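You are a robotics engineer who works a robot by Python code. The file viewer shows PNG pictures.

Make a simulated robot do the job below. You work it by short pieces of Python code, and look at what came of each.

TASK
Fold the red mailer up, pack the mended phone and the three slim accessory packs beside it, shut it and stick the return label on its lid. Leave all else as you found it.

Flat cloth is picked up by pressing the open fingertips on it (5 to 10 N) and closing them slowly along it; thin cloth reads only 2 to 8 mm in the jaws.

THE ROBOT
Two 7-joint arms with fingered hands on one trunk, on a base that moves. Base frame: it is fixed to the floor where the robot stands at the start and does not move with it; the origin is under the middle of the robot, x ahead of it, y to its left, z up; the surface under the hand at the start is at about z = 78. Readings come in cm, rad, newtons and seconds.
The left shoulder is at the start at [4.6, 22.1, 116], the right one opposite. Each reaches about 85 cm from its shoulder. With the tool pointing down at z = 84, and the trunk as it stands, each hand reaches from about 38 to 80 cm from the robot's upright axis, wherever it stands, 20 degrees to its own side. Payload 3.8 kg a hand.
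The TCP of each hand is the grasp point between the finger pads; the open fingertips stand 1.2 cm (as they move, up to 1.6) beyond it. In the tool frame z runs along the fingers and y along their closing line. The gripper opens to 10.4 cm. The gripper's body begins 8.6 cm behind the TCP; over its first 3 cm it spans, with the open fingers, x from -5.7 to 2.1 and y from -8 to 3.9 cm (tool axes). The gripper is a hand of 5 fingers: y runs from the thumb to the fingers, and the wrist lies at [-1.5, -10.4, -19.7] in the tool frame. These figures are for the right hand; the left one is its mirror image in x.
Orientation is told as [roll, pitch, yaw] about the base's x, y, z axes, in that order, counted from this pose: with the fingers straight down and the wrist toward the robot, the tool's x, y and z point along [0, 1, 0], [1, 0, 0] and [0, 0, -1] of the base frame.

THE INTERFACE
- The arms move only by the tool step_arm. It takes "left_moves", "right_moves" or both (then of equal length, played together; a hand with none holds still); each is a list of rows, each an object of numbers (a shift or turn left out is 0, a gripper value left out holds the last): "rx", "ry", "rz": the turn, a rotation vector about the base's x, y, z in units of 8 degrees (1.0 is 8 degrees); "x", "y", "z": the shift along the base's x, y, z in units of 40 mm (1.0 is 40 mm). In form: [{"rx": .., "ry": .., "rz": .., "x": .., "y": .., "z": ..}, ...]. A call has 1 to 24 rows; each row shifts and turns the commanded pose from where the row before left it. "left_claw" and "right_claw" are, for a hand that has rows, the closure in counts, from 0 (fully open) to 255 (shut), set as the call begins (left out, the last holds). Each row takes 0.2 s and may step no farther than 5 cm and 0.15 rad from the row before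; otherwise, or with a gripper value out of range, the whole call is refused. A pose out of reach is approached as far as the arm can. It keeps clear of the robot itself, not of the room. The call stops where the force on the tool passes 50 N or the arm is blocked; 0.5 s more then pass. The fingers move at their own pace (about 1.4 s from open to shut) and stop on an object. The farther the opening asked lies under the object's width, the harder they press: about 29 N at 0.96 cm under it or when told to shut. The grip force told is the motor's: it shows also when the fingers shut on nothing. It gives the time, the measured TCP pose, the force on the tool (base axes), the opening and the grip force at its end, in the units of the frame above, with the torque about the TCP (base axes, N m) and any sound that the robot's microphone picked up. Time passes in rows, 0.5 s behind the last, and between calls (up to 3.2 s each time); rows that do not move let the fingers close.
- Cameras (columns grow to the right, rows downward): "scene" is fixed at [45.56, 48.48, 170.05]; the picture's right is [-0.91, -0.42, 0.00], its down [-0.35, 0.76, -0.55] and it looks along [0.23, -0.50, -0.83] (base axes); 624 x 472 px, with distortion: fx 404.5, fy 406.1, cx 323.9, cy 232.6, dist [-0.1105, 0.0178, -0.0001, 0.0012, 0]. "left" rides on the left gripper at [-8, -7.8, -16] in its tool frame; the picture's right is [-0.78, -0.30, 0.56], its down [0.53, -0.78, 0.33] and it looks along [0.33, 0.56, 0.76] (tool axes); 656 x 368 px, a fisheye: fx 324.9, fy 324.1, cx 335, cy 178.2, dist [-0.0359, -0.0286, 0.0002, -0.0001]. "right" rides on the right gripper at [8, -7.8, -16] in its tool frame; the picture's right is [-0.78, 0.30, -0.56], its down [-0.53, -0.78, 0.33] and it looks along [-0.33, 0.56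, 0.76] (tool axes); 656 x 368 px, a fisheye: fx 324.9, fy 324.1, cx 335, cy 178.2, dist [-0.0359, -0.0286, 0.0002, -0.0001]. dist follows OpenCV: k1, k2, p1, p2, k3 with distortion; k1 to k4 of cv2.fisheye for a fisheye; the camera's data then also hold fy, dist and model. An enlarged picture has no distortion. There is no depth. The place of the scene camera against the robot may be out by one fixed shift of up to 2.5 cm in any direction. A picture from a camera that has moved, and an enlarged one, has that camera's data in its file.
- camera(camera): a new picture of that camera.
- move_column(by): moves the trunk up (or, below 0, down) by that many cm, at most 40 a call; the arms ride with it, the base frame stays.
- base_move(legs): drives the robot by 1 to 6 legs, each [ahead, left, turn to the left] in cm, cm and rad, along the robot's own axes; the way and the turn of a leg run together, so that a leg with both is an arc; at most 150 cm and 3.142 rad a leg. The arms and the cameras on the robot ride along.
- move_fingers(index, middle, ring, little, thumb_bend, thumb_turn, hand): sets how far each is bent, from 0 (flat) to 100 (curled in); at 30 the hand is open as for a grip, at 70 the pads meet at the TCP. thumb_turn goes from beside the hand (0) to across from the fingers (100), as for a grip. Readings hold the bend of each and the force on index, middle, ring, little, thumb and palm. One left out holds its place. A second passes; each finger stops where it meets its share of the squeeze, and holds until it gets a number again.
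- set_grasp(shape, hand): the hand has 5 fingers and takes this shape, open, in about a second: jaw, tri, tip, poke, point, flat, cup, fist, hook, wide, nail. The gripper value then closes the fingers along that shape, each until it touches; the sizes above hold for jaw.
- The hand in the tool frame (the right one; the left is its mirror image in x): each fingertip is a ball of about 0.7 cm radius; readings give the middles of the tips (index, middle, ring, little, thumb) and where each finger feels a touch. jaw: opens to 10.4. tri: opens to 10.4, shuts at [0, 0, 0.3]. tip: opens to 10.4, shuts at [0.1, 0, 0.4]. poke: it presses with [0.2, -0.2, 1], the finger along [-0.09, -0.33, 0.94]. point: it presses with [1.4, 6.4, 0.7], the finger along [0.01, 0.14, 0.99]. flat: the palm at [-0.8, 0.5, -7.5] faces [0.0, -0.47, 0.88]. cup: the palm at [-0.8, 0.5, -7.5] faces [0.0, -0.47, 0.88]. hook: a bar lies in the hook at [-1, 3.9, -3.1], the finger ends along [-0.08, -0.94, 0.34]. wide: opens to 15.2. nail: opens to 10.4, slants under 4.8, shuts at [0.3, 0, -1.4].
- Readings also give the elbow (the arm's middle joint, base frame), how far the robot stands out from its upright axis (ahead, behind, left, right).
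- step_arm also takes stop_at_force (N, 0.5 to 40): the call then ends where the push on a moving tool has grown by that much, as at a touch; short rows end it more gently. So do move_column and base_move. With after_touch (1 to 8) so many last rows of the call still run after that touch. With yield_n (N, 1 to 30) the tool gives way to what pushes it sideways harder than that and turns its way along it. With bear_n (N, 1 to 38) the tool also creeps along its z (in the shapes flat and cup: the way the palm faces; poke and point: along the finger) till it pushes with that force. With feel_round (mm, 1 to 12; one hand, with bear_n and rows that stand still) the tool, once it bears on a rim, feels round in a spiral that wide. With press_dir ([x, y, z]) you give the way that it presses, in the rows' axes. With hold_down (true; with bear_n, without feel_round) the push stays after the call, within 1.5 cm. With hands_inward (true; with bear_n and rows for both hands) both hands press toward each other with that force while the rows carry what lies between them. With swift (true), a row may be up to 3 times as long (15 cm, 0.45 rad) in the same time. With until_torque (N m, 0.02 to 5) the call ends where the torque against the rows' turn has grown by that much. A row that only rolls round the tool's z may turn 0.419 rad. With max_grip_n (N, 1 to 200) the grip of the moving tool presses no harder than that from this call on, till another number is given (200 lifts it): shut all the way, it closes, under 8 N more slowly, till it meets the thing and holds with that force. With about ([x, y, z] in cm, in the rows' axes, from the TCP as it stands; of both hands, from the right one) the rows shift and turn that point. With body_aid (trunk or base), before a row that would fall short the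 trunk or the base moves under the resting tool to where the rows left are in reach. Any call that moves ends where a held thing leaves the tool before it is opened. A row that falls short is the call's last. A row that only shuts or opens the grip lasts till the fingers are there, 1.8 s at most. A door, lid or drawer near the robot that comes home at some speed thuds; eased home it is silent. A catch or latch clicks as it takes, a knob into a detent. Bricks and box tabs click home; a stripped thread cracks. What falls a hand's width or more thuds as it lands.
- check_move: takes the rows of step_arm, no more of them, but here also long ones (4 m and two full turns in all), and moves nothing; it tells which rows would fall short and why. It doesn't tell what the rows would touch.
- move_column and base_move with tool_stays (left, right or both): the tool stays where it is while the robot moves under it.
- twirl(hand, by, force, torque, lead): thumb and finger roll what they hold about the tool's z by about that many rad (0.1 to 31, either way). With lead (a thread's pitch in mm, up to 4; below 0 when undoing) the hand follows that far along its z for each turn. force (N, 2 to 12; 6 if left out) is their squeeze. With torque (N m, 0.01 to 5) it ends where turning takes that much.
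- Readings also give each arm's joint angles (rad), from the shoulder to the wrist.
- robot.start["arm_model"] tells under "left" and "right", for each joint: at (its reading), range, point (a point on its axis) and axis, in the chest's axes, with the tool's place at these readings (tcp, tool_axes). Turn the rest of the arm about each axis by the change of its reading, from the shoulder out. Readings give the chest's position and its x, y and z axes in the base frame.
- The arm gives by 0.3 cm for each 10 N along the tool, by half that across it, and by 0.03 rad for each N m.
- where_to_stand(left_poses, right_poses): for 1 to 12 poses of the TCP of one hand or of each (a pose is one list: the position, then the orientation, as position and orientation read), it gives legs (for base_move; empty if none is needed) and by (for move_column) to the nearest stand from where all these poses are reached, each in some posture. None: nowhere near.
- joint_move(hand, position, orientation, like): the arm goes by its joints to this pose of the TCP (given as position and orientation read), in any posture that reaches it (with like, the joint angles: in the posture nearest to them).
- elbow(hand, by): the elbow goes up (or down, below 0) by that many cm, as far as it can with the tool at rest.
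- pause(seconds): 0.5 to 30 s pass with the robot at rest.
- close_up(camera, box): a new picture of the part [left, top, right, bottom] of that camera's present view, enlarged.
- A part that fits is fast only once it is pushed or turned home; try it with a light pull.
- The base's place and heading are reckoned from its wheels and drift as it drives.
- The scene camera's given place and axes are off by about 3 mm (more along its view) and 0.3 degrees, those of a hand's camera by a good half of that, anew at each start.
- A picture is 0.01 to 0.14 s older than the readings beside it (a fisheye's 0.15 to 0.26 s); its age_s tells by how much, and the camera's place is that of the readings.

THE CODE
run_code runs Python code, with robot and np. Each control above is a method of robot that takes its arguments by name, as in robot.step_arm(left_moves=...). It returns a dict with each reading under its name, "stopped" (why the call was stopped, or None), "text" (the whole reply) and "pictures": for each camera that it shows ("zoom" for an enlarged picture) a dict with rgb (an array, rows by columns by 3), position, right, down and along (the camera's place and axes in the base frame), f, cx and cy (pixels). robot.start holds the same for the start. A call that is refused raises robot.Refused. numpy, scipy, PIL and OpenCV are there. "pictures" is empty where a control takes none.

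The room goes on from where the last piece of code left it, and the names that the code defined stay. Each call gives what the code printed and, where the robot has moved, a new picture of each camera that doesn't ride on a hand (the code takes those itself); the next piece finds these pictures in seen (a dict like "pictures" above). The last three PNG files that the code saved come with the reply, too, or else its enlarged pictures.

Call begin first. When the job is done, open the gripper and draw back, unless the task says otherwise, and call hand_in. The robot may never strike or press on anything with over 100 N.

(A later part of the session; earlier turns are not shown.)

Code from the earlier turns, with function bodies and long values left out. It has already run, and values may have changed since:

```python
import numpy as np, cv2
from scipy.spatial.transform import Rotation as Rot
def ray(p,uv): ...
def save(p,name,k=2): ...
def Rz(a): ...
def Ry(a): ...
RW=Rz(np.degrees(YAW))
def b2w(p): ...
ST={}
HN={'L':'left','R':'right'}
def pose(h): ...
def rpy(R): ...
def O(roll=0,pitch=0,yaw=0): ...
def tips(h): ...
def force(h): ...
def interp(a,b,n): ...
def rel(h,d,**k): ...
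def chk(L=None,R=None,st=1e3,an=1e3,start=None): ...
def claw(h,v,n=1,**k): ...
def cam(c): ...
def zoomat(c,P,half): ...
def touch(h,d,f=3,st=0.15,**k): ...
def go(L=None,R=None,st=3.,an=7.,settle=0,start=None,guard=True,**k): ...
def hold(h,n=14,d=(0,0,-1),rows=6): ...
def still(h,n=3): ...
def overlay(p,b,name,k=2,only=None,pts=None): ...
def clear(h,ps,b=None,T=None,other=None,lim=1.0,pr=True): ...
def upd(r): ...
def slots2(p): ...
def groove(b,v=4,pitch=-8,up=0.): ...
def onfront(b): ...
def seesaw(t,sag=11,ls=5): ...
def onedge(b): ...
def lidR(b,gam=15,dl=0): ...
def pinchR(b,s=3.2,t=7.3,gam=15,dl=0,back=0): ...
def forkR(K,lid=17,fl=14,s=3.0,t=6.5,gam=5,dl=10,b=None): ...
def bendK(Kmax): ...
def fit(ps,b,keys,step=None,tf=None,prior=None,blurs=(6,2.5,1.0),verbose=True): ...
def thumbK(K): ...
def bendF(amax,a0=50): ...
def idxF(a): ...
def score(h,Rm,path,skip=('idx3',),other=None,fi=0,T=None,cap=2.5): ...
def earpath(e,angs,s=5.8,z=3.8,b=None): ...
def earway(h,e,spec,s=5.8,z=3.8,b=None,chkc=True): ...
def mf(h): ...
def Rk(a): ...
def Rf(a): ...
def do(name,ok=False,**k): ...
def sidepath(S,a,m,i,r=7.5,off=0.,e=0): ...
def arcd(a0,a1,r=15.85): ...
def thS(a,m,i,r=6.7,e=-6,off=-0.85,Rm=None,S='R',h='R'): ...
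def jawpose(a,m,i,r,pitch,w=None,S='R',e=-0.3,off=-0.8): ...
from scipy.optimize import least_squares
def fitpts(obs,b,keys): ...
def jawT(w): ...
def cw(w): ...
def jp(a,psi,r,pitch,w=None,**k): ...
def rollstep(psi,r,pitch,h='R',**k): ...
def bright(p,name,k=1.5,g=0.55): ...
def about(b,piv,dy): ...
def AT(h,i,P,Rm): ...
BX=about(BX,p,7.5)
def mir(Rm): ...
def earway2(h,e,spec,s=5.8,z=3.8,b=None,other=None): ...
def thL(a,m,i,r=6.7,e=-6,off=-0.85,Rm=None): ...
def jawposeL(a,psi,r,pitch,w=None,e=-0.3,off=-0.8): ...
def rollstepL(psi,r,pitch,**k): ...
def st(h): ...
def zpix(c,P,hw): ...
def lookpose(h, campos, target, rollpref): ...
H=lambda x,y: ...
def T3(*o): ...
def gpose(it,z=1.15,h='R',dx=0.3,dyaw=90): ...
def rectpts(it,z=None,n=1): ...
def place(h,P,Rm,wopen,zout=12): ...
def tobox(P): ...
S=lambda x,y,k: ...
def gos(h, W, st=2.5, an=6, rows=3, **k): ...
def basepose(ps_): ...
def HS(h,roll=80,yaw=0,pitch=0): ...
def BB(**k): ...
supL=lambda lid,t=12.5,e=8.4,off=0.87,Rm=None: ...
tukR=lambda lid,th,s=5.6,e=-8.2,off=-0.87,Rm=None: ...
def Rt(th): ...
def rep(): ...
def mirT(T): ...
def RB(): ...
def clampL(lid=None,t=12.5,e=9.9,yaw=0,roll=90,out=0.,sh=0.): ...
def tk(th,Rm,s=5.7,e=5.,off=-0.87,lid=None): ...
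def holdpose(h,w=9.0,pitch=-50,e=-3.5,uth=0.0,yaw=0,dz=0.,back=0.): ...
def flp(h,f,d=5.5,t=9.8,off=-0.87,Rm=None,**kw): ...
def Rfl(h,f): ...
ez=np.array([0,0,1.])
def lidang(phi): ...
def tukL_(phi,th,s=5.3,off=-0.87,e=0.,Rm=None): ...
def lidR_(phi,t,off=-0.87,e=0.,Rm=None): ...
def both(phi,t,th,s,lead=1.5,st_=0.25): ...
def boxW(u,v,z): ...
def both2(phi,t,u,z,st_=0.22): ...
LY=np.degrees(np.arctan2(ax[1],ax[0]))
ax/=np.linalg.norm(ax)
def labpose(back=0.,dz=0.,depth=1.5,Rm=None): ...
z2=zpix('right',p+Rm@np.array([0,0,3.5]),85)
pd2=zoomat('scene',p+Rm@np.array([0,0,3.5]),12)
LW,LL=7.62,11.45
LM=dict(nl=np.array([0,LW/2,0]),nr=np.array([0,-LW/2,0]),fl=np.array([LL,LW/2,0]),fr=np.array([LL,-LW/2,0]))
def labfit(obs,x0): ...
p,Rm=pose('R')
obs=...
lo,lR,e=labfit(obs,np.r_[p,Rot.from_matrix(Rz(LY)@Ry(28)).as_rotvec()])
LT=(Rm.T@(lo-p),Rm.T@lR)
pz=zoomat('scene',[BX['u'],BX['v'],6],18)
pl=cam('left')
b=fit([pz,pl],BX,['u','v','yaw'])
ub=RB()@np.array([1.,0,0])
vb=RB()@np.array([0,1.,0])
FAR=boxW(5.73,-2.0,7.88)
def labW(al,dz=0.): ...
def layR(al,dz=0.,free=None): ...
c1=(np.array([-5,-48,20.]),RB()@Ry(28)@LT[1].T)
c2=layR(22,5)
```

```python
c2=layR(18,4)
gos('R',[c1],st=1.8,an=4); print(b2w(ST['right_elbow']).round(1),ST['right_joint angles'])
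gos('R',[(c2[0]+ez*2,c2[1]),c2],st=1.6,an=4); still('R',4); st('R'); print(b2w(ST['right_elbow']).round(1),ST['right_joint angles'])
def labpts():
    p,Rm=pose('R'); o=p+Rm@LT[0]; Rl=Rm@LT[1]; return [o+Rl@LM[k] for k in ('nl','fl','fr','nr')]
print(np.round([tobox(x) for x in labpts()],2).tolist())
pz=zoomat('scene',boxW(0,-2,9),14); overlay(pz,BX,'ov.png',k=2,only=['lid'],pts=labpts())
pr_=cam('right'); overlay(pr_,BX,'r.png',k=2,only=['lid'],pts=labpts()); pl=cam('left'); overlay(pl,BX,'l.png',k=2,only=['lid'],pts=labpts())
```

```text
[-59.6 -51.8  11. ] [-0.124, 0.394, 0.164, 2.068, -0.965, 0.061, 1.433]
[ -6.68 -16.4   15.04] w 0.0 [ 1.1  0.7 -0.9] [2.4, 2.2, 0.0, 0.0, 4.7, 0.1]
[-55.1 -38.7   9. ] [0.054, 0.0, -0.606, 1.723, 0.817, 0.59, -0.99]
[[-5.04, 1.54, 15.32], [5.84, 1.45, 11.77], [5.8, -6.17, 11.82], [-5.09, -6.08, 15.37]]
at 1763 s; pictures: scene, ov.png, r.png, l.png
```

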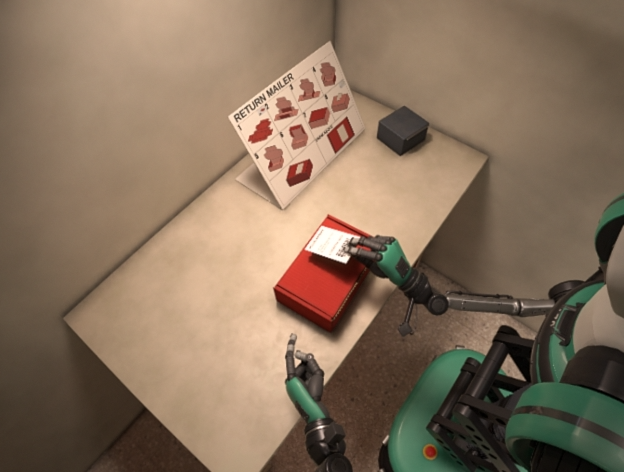

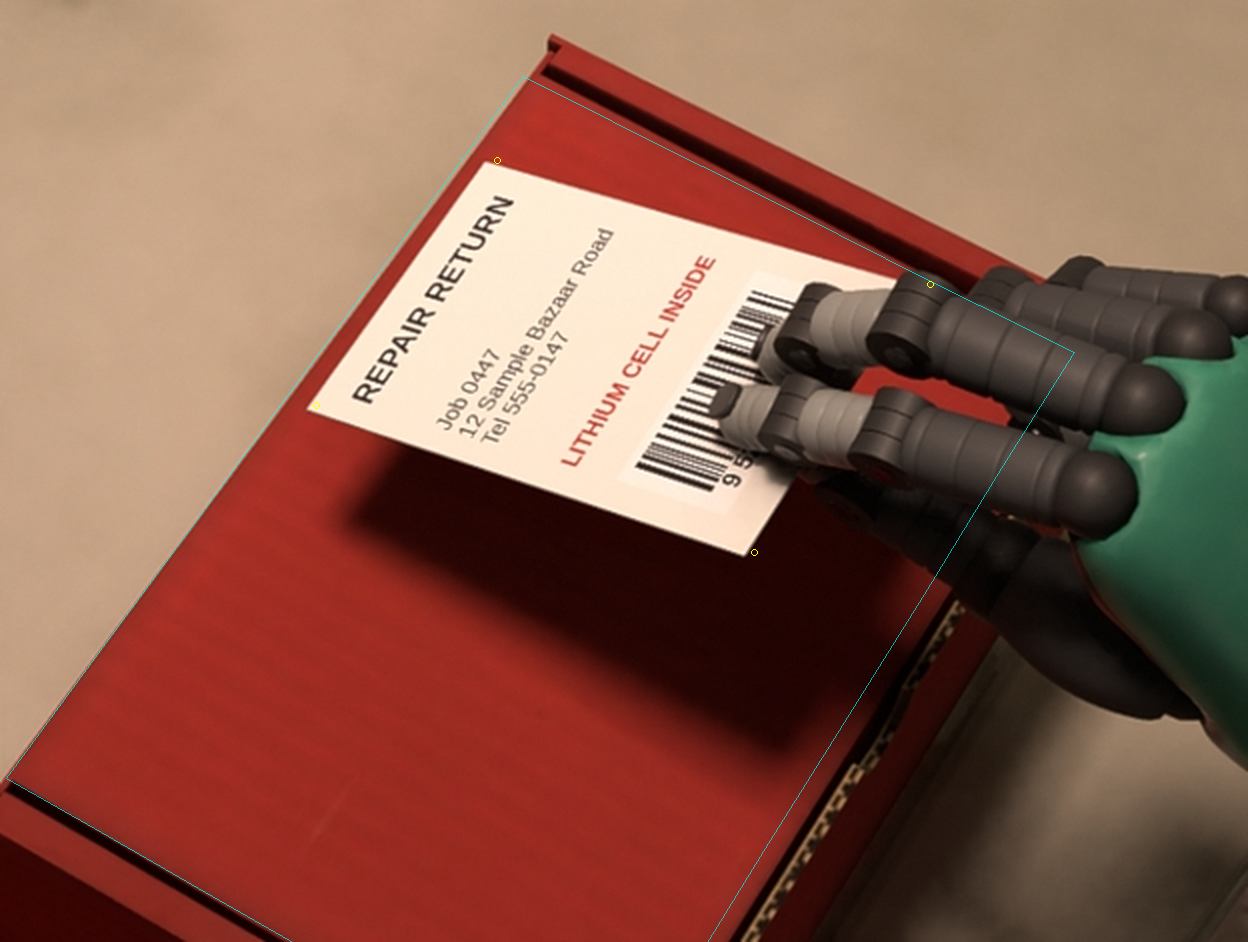

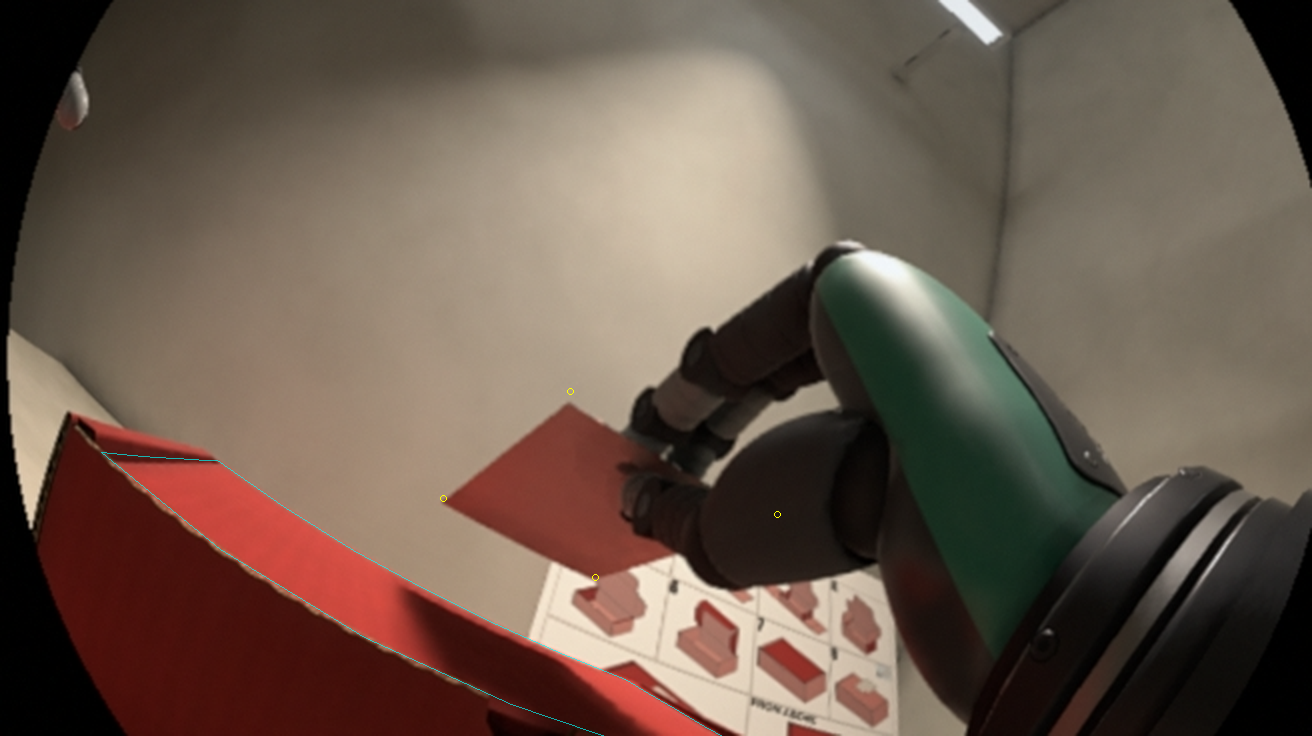

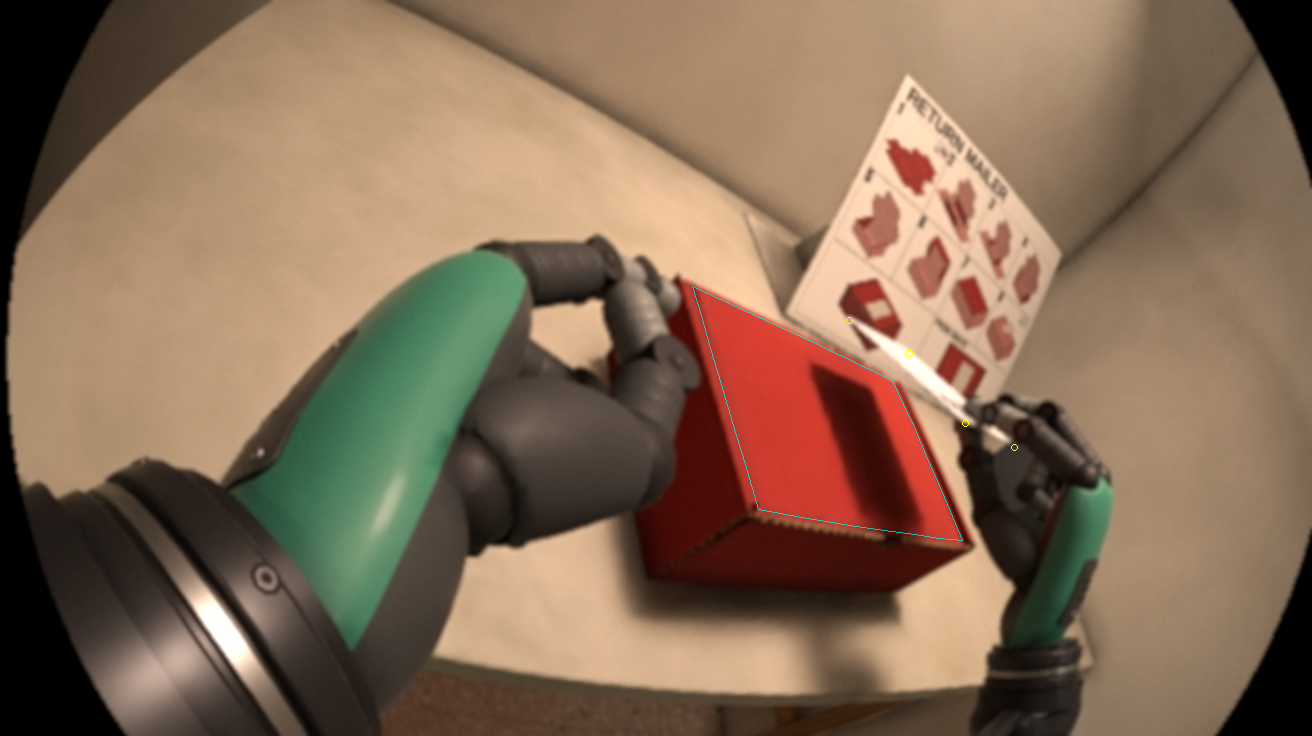

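```python
FAR=boxW(5.6,-1.95,7.88)
go(R=layR(18,1.0),st=0.6); go(R=layR(18,0.3),st=0.25,settle=2); print(np.round([tobox(x) for x in labpts()],2).tolist())
go(R=layR(17,0.0,18),st=0.15,settle=1); go(R=layR(15,0.0,18.5),st=0.15,settle=2); st('R'); print(np.round([tobox(x) for x in labpts()],2).tolist())
o,Rl=labW(15); tgt=[o+Rl@LM[k] for k in ('nl','fl','fr','nr')]
pz=zoomat('scene',boxW(0,-2,9),14); overlay(pz,BX,'ov.png',k=2,only=['lid'],pts=tgt)
pl=zpix('left',boxW(0,-2,9),70); overlay(pl,BX,'l.png',k=1.5,only=['lid'],pts=tgt)
```

```text
[[-5.18, 1.84, 11.61], [5.71, 1.81, 8.05], [5.68, -5.81, 8.04], [-5.2, -5.78, 11.6]]
[ -7.22 -16.16  10.46] w 0.0 [-0.   0.2 -0.2] [2.4, 2.3, 0.1, 0.0, 4.7, 0.0]
[[-5.56, 1.82, 10.77], [5.29, 1.81, 7.11], [5.28, -5.81, 7.13], [-5.57, -5.8, 10.79]]
at 1768 s; pictures: scene, ov.png, l.png
```

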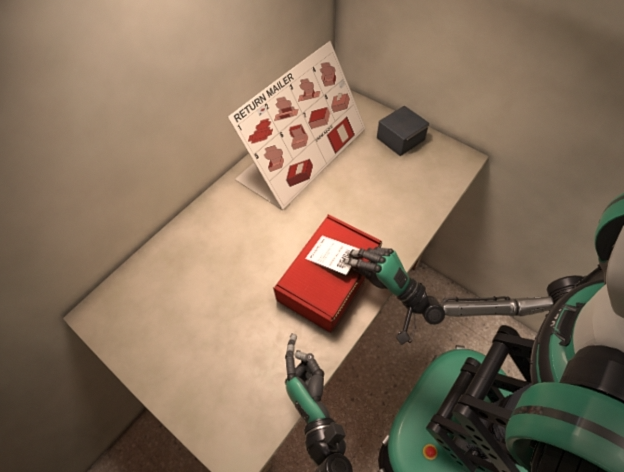

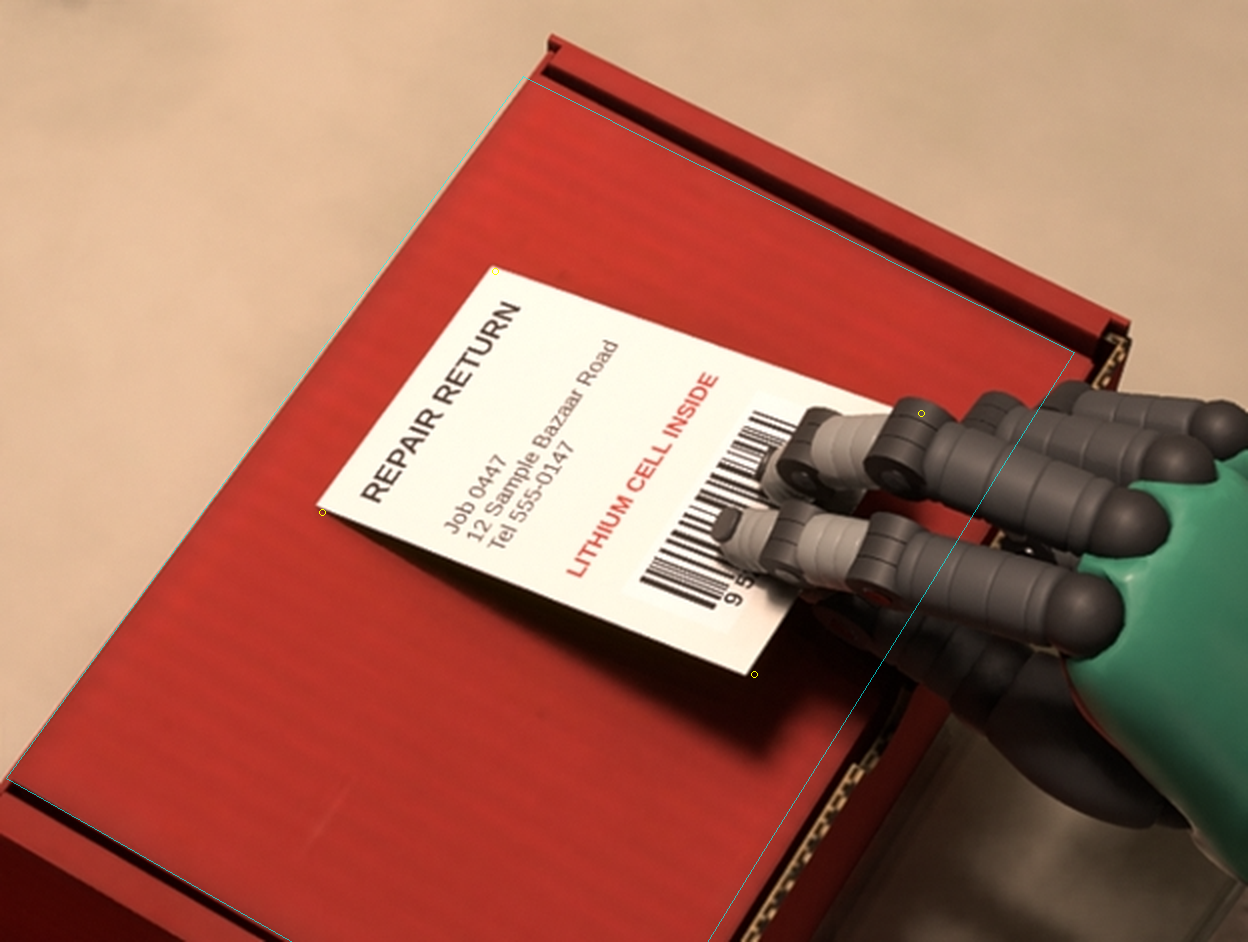

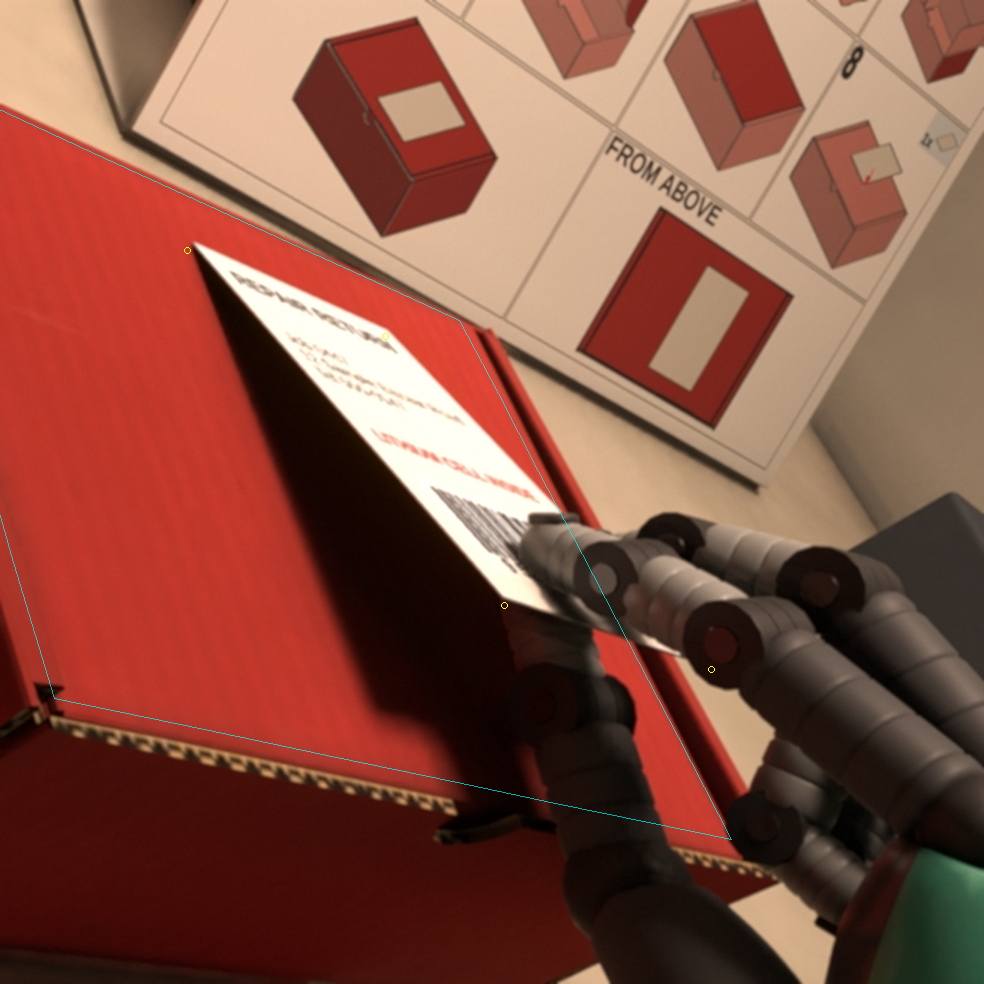

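```python
FAR=boxW(5.55,-1.95,7.88)
for al,fr in [(13,20),(11,22)]:
    q=layR(al,0,fr); clear('R',q,BX,lim=1.5); go(R=q,st=0.15,settle=1); st('R')
RLF=RB()@O(-20,0,-60)
qf=AT('L',0,boxW(4.3,-2,10.3),RLF); p0=pose('L'); f1=(p0[0]+ez*7+ub*3,p0[1]); f2=(qf[0]+ez*7+vb*6,RLF)
for a,c in [(p0,f1),(f1,f2),(f2,qf)]:
    for x in interp(a,c,4): clear('L',x,BX,other=pose('R'),lim=3)
t=chk(L=[f1,f2,qf]); print(t[:100])
pl=zpix('left',boxW(-2,-2,9),60); save(pl,'l.png',1.5)
```

```text
R [ -7.2 -16.1  10.3] F/th2:0.96 F/th1:1.07 lid/th2:1.21 tuck/th2:1.23 lid/th3:1.31
[ -7.05 -16.16  10.52] w 0.0 [-0.4 -0.1  0.5] [2.4, 2.4, 0.1, 0.1, 4.7, 0.0]
    R [ -7.3 -16.1  10. ] F/th2:0.77 lid/th2:0.96 lid/th3:0.98 tuck/th2:1 F/th1:1.01 tuck/th3:1.25 F/th3:1.44
[ -7.46 -16.16   9.85] w 0.0 [0.1 0.  0.6] [2.4, 2.2, 0.0, 0.0, 4.9, 0.0]
    L [-14.7   5.7  14.4] 
    L [-14.    5.7  16.1] 
    L [-13.2   5.8  17.9] 
    L [-12.5   5.9  19.6] 
    L [-9.8  3.6 18.9] 
    L [-7.2  1.2 18.2] 
    L [-4.6 -1.1 17.5] 
    L [-1.9 -3.5 16.8] 
    L [-1.8 -5.  15. ] 
    L [-1.6 -6.5 13.3] 
    L [-1.5 -7.9 11.5] 
    L [-1.3 -9.4  9.8] lid/idx3:1.79
every row is in reach | left fingertips at the last pose, as now bent (base frame): [[68.5, 2.6, 88.
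at 1770 s; pictures: scene, l.png
```

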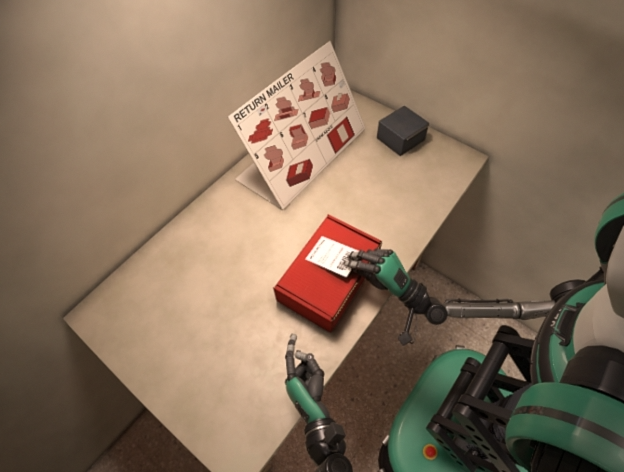

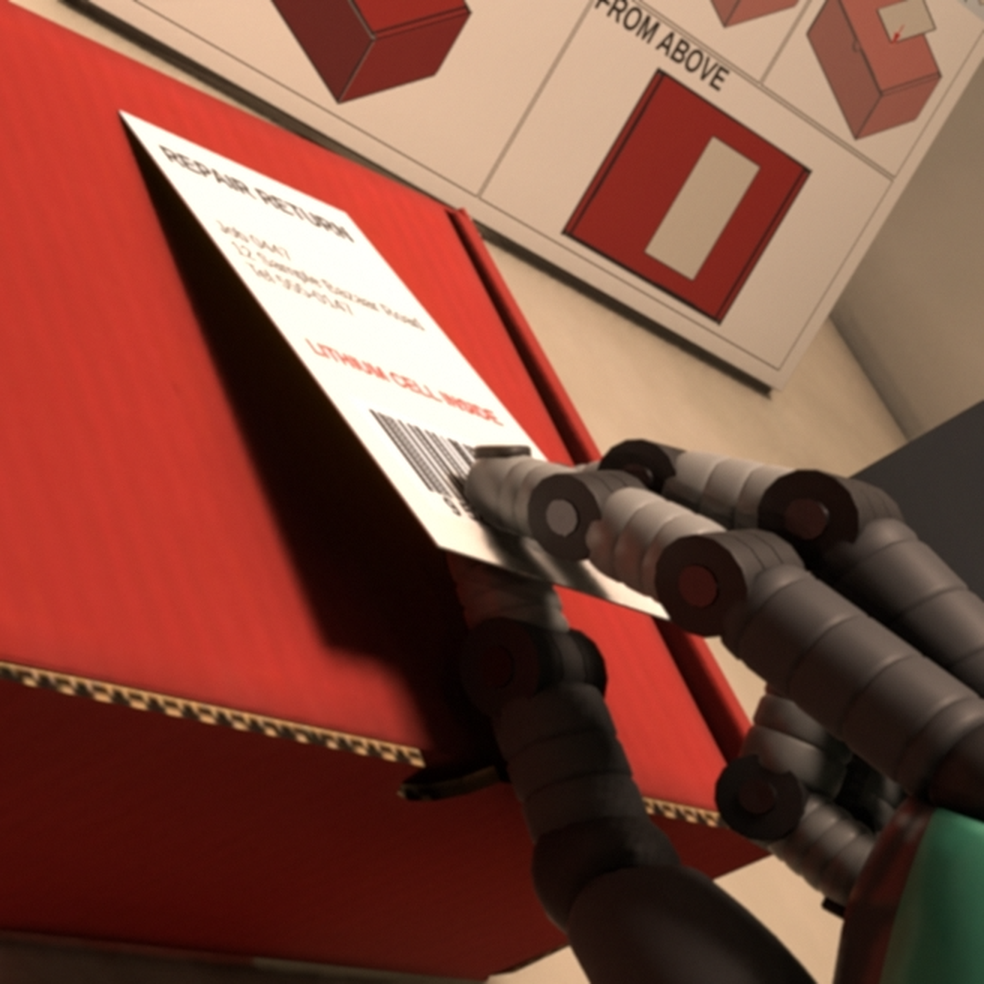

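```python
gos('L',[f1,f2,qf],st=2.0); print(b2w(ST['left_elbow']).round(1)); rep()
rel('R',ez*0.15,st=0.15)
claw('R',cw(0.9),n=5); still('R',2); st('R'); print(ST['right_fingertips'],np.round(tobox(tips('R')[4]),2))
o,Rl=labW(9); tgt=[o+Rl@LM[k] for k in ('nl','fl','fr','nr')]
pz=zoomat('scene',boxW(0,-2,9),14); overlay(pz,BX,'ov.png',k=2,only=['lid'],pts=tgt)
pl=cam('left'); overlay(pl,BX,'l.png',k=2,only=['lid'],pts=tgt); save(zpix('right',boxW(-3,-2,9),70),'r.png',1.5)
```

```text
[-31.5  13.7  22.9]
L [ 0.1 -1.   0.3] 0.1 [-1.43, 6.25, -0.03] R [-0.7  0.6  0.5] 2.4 [0.87, 0.48, 0.45]
[ -7.42 -16.07  10.51] w 0.86 [1.5 0.7 8.7] [0.0, 0.1, 0.1, 0.1, 8.6, 0.0]
[[0.92, 1.19, 0.42], [-0.77, 1.21, 0.43], [-2.46, -0.72, -5.43], [-3.63, -0.79, -6.22], [0.0, -1.31, 0.3]] [-4.5  -1.85  9.17]
at 1784 s; pictures: scene, ov.png, l.png, r.png
```

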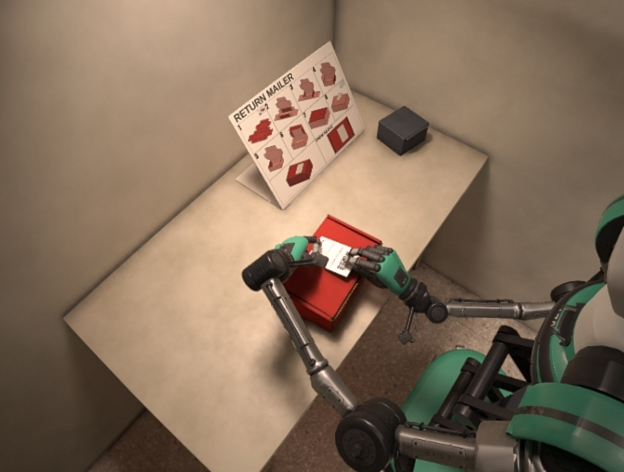

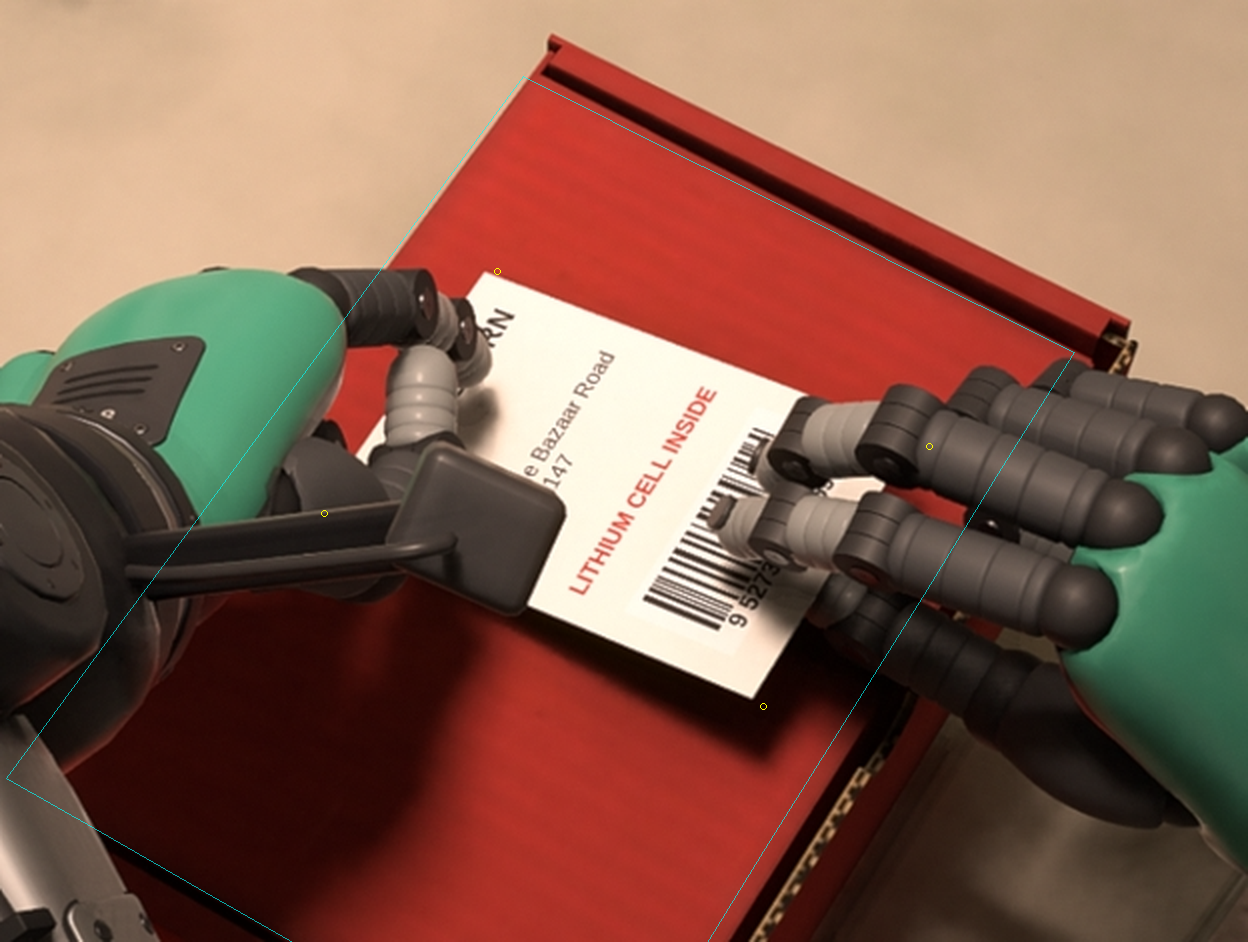

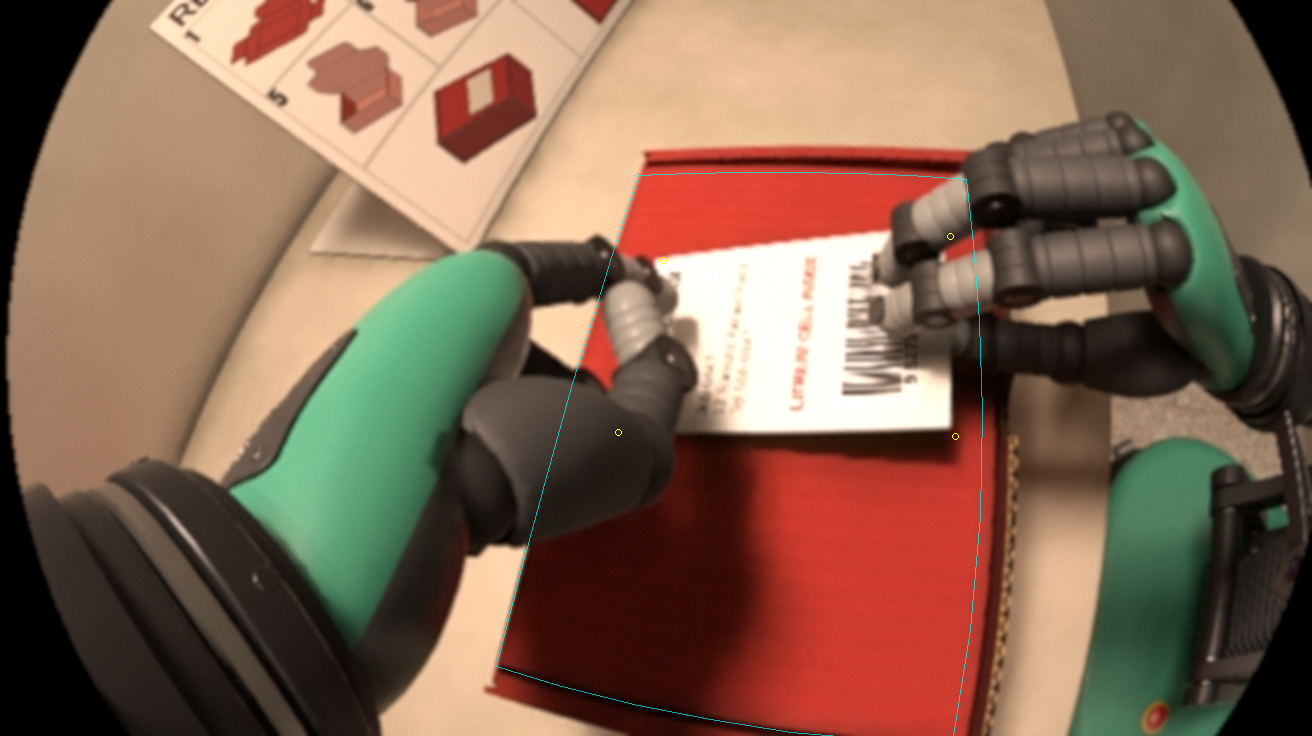

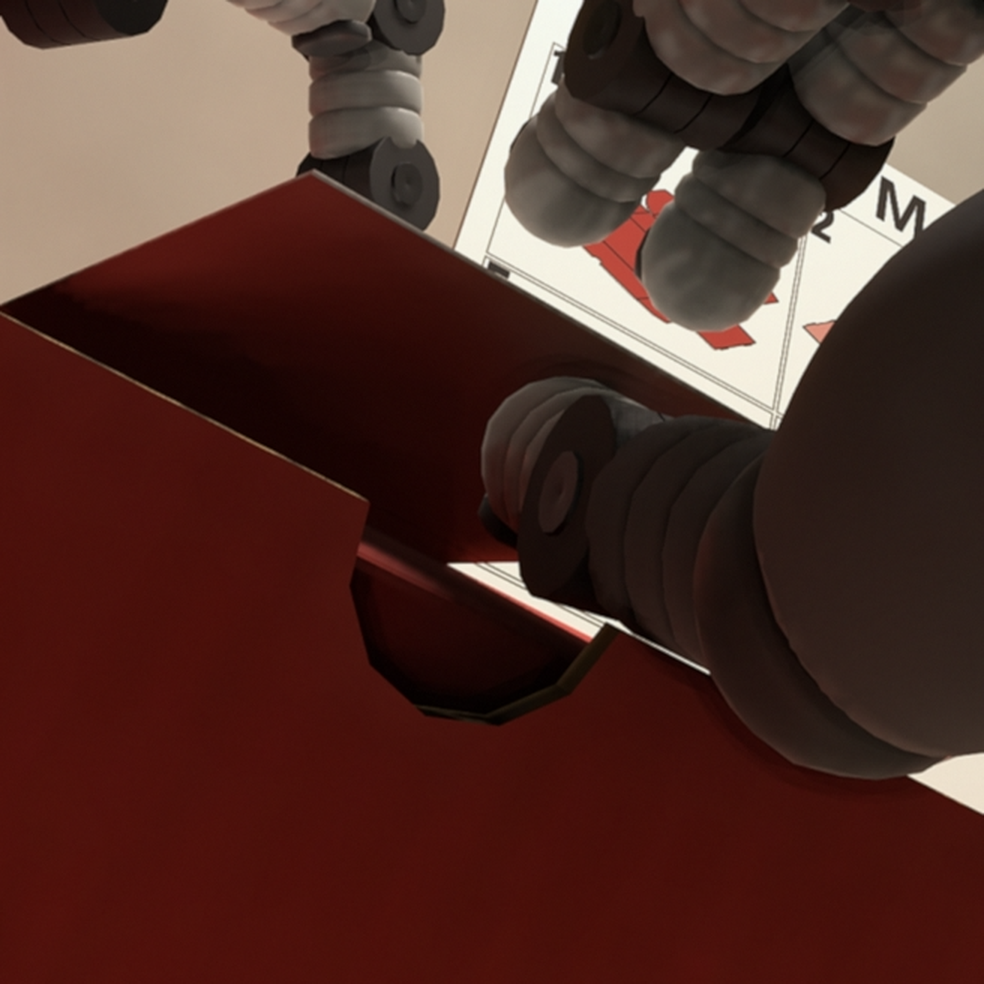

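```python
def raw(h,d,n=3,**k):
    dd=RW@np.asarray(d,float)/4/n
    return do('step_arm',**{HN[h]+'_moves':[dict(x=float(dd[0]),y=float(dd[1]),z=float(dd[2]))]*n+[dict(x=0.)]},**k)
for i in range(4):
    raw('R',ez*0.22); st('R')
    if ST['right_finger forces'][4]<0.4: break
raw('R',ez*0.1); print(np.round(tobox(tips('R')[4]),2))
go(L=AT('L',0,boxW(4.4,-2,9.3),RLF),st=0.3,settle=2); rep(); print(np.round(tobox(tips('L')[0]),2))
for i in range(10):
    raw('L',-ez*0.07,n=1); f=ST['left_finger forces'][0]; print(f,np.round(tobox(tips('L')[0]),2))
    if f>0.35: break
pl=cam('left'); save(pl,'l.png',2)
```

```text
[ -7.46 -16.09  10.63] w 1.23 [2.1 0.6 7.6] [0.0, 0.0, 0.1, 0.1, 7.2, 0.0]
[ -7.43 -16.07  10.64] w 0.95 [-0.6  0.9  2.3] [0.0, 0.0, 0.0, 0.0, 2.4, 0.1]
[ -7.45 -16.2   10.78] w 0.9 [-0.4  0.2  0.5] [0.1, 0.1, 0.0, 0.1, 0.1, 0.0]
[-4.38 -1.92  9.45]
L [-0.1 -0.1 -0.4] 0.0 [-1.43, 6.25, -0.03] R [ 0.3 -1.3  0.7] 0.0 [0.92, 1.19, 0.42]
[ 4.57 -1.94  9.4 ]
0.0 [ 4.59 -1.94  9.36]
0.1 [ 4.7  -2.1   9.23]
0.0 [ 4.57 -1.81  9.12]
0.1 [ 4.56 -1.82  9.04]
0.0 [ 4.56 -1.83  9.05]
0.4 [ 4.5  -2.01  9.06]
at 1793 s; pictures: scene, l.png
```

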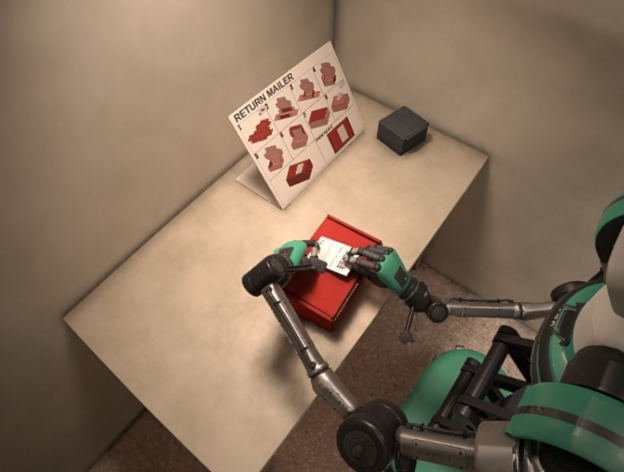

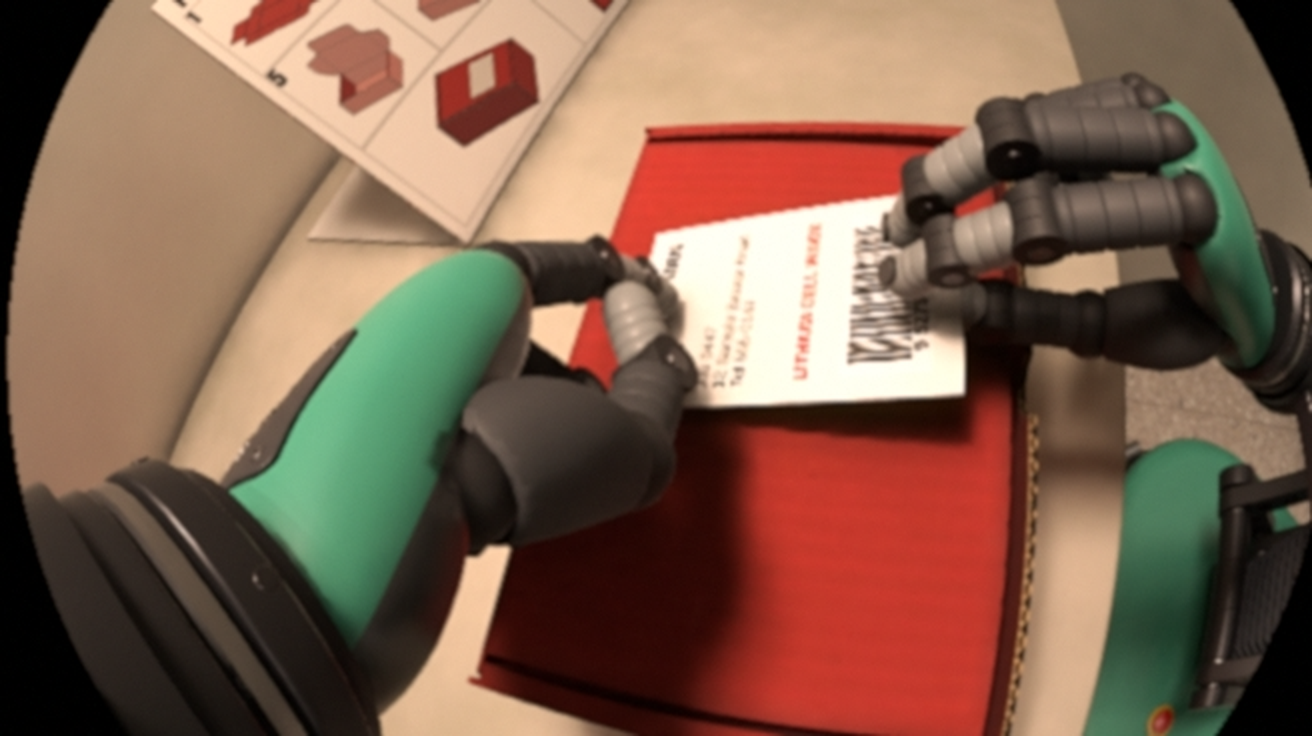

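```python
raw('L',-ez*0.04,n=1); print(ST['left_finger forces'][0])
for i in range(4):
    raw('R',-ub*0.9+ez*0.03,n=4); print(ST['left_finger forces'][0],ST['right_finger forces'],np.round(tobox(tips('R')[4]),2))
pl=cam('left'); save(pl,'l.png',2)
o,Rl=labW(0); tgt=[o+Rl@LM[k] for k in ('nl','fl','fr','nr')]
pz=zoomat('scene',boxW(0,-2,9),14); overlay(pz,BX,'ov.png',k=2,only=['lid'],pts=tgt)
```

```text
0.4
0.4 [0.1, 0.0, 0.0, 0.0, 0.1, 0.0] [-5.44 -1.94  9.45]
0.2 [0.0, 0.0, 0.0, 0.1, 0.0, 0.1] [-6.29 -1.89  9.48]
0.1 [0.1, 0.0, 0.1, 0.0, 0.0, 0.0] [-7.19 -1.87  9.56]
0.0 [0.0, 0.0, 0.0, 0.0, 0.1, 0.0] [-7.98 -1.99  9.61]
at 1798 s; pictures: scene, l.png, ov.png
```

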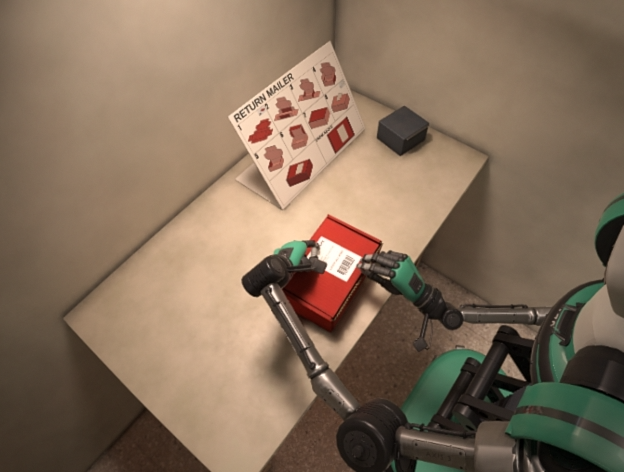

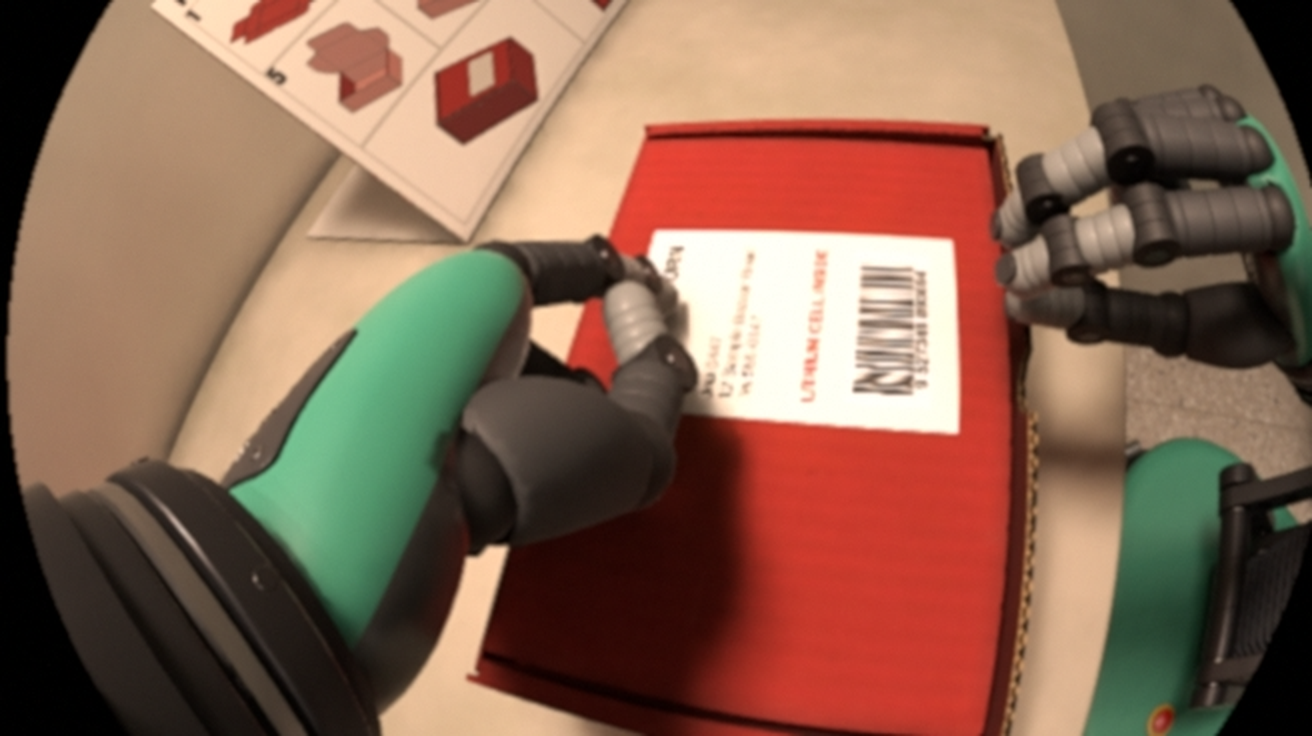

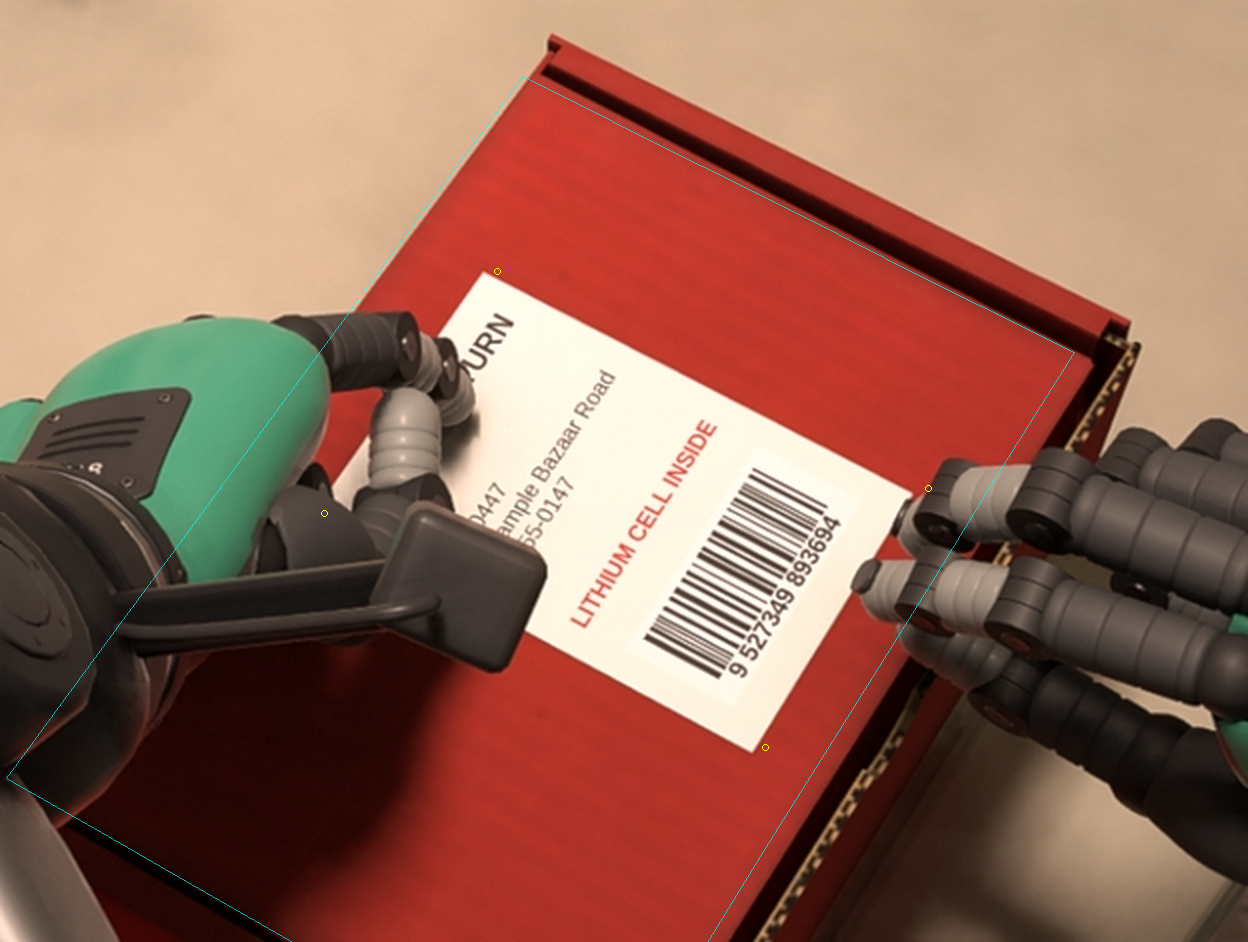

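```python
raw('R',-ub*3.5,n=3); claw('R',255,n=3)
def pressL(u,v,n=9,keep=False):
    p=pose('L')[0]
    if tobox(tips('L')[0])[2]<9.2: raw('L',ez*1.0,n=3)
    go(L=AT('L',0,boxW(u,v,9.5),RLF),st=1.0)
    touch('L',[0,0,-1.6],f=2.5,st=0.15)
    hold('L',n,rows=8); print('press',u,v,force('L').round(1),ST['left_finger forces'][0],np.round(tobox(tips('L')[0]),2))
pressL(0.2,-2.0)
Rw=RB()@O(0,-72,0)
qa=AT('R',0,boxW(-10.3,-3.5,6.3),Rw); clear('R',qa,BX,other=pose('L'),lim=3); qb=AT('R',0,boxW(-8.6,-3.5,6.3),Rw); clear('R',qb,BX,other=pose('L'),lim=3)
print(chk(R=[qa,qb])[:100]); print(np.round([tobox(x) for x in tips('R')],2).tolist())
```

```text
[step_arm] stopped in row 11 (left hand): touch
press 0.2 -2.0 [-0.7  2.4  8.5] 8.4 [ 0.26 -1.98  8.28]
    R [-13.4 -19.3   6.2] F/idx3:1.56 F/mid3:1.56 F/th3:1.81 F/mid2:2.03 tuck/mid3:2.43 tuck/idx3:2.44 F/idx2:2.51 lid/idx3:2.65 lid/mid3:2.66
    R [-11.7 -19.1   6.2] F/idx3:-0.14 F/mid3:-0.14 F/th3:0.11 F/mid2:0.35 tuck/mid3:0.73 tuck/idx3:0.74 F/idx2:0.81 tuck/th3:0.97 lid/mid3:1.03
every row is in reach | right fingertips at the last pose, as now bent (base frame): [[55.7, 2.4, 84
[[-11.26, -1.01, 11.08], [-11.24, -2.77, 11.02], [-18.05, -4.5, 12.22], [-18.7, -5.72, 12.22], [-11.48, -1.96, 10.35]]
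at 1808 s; pictures: scene
```

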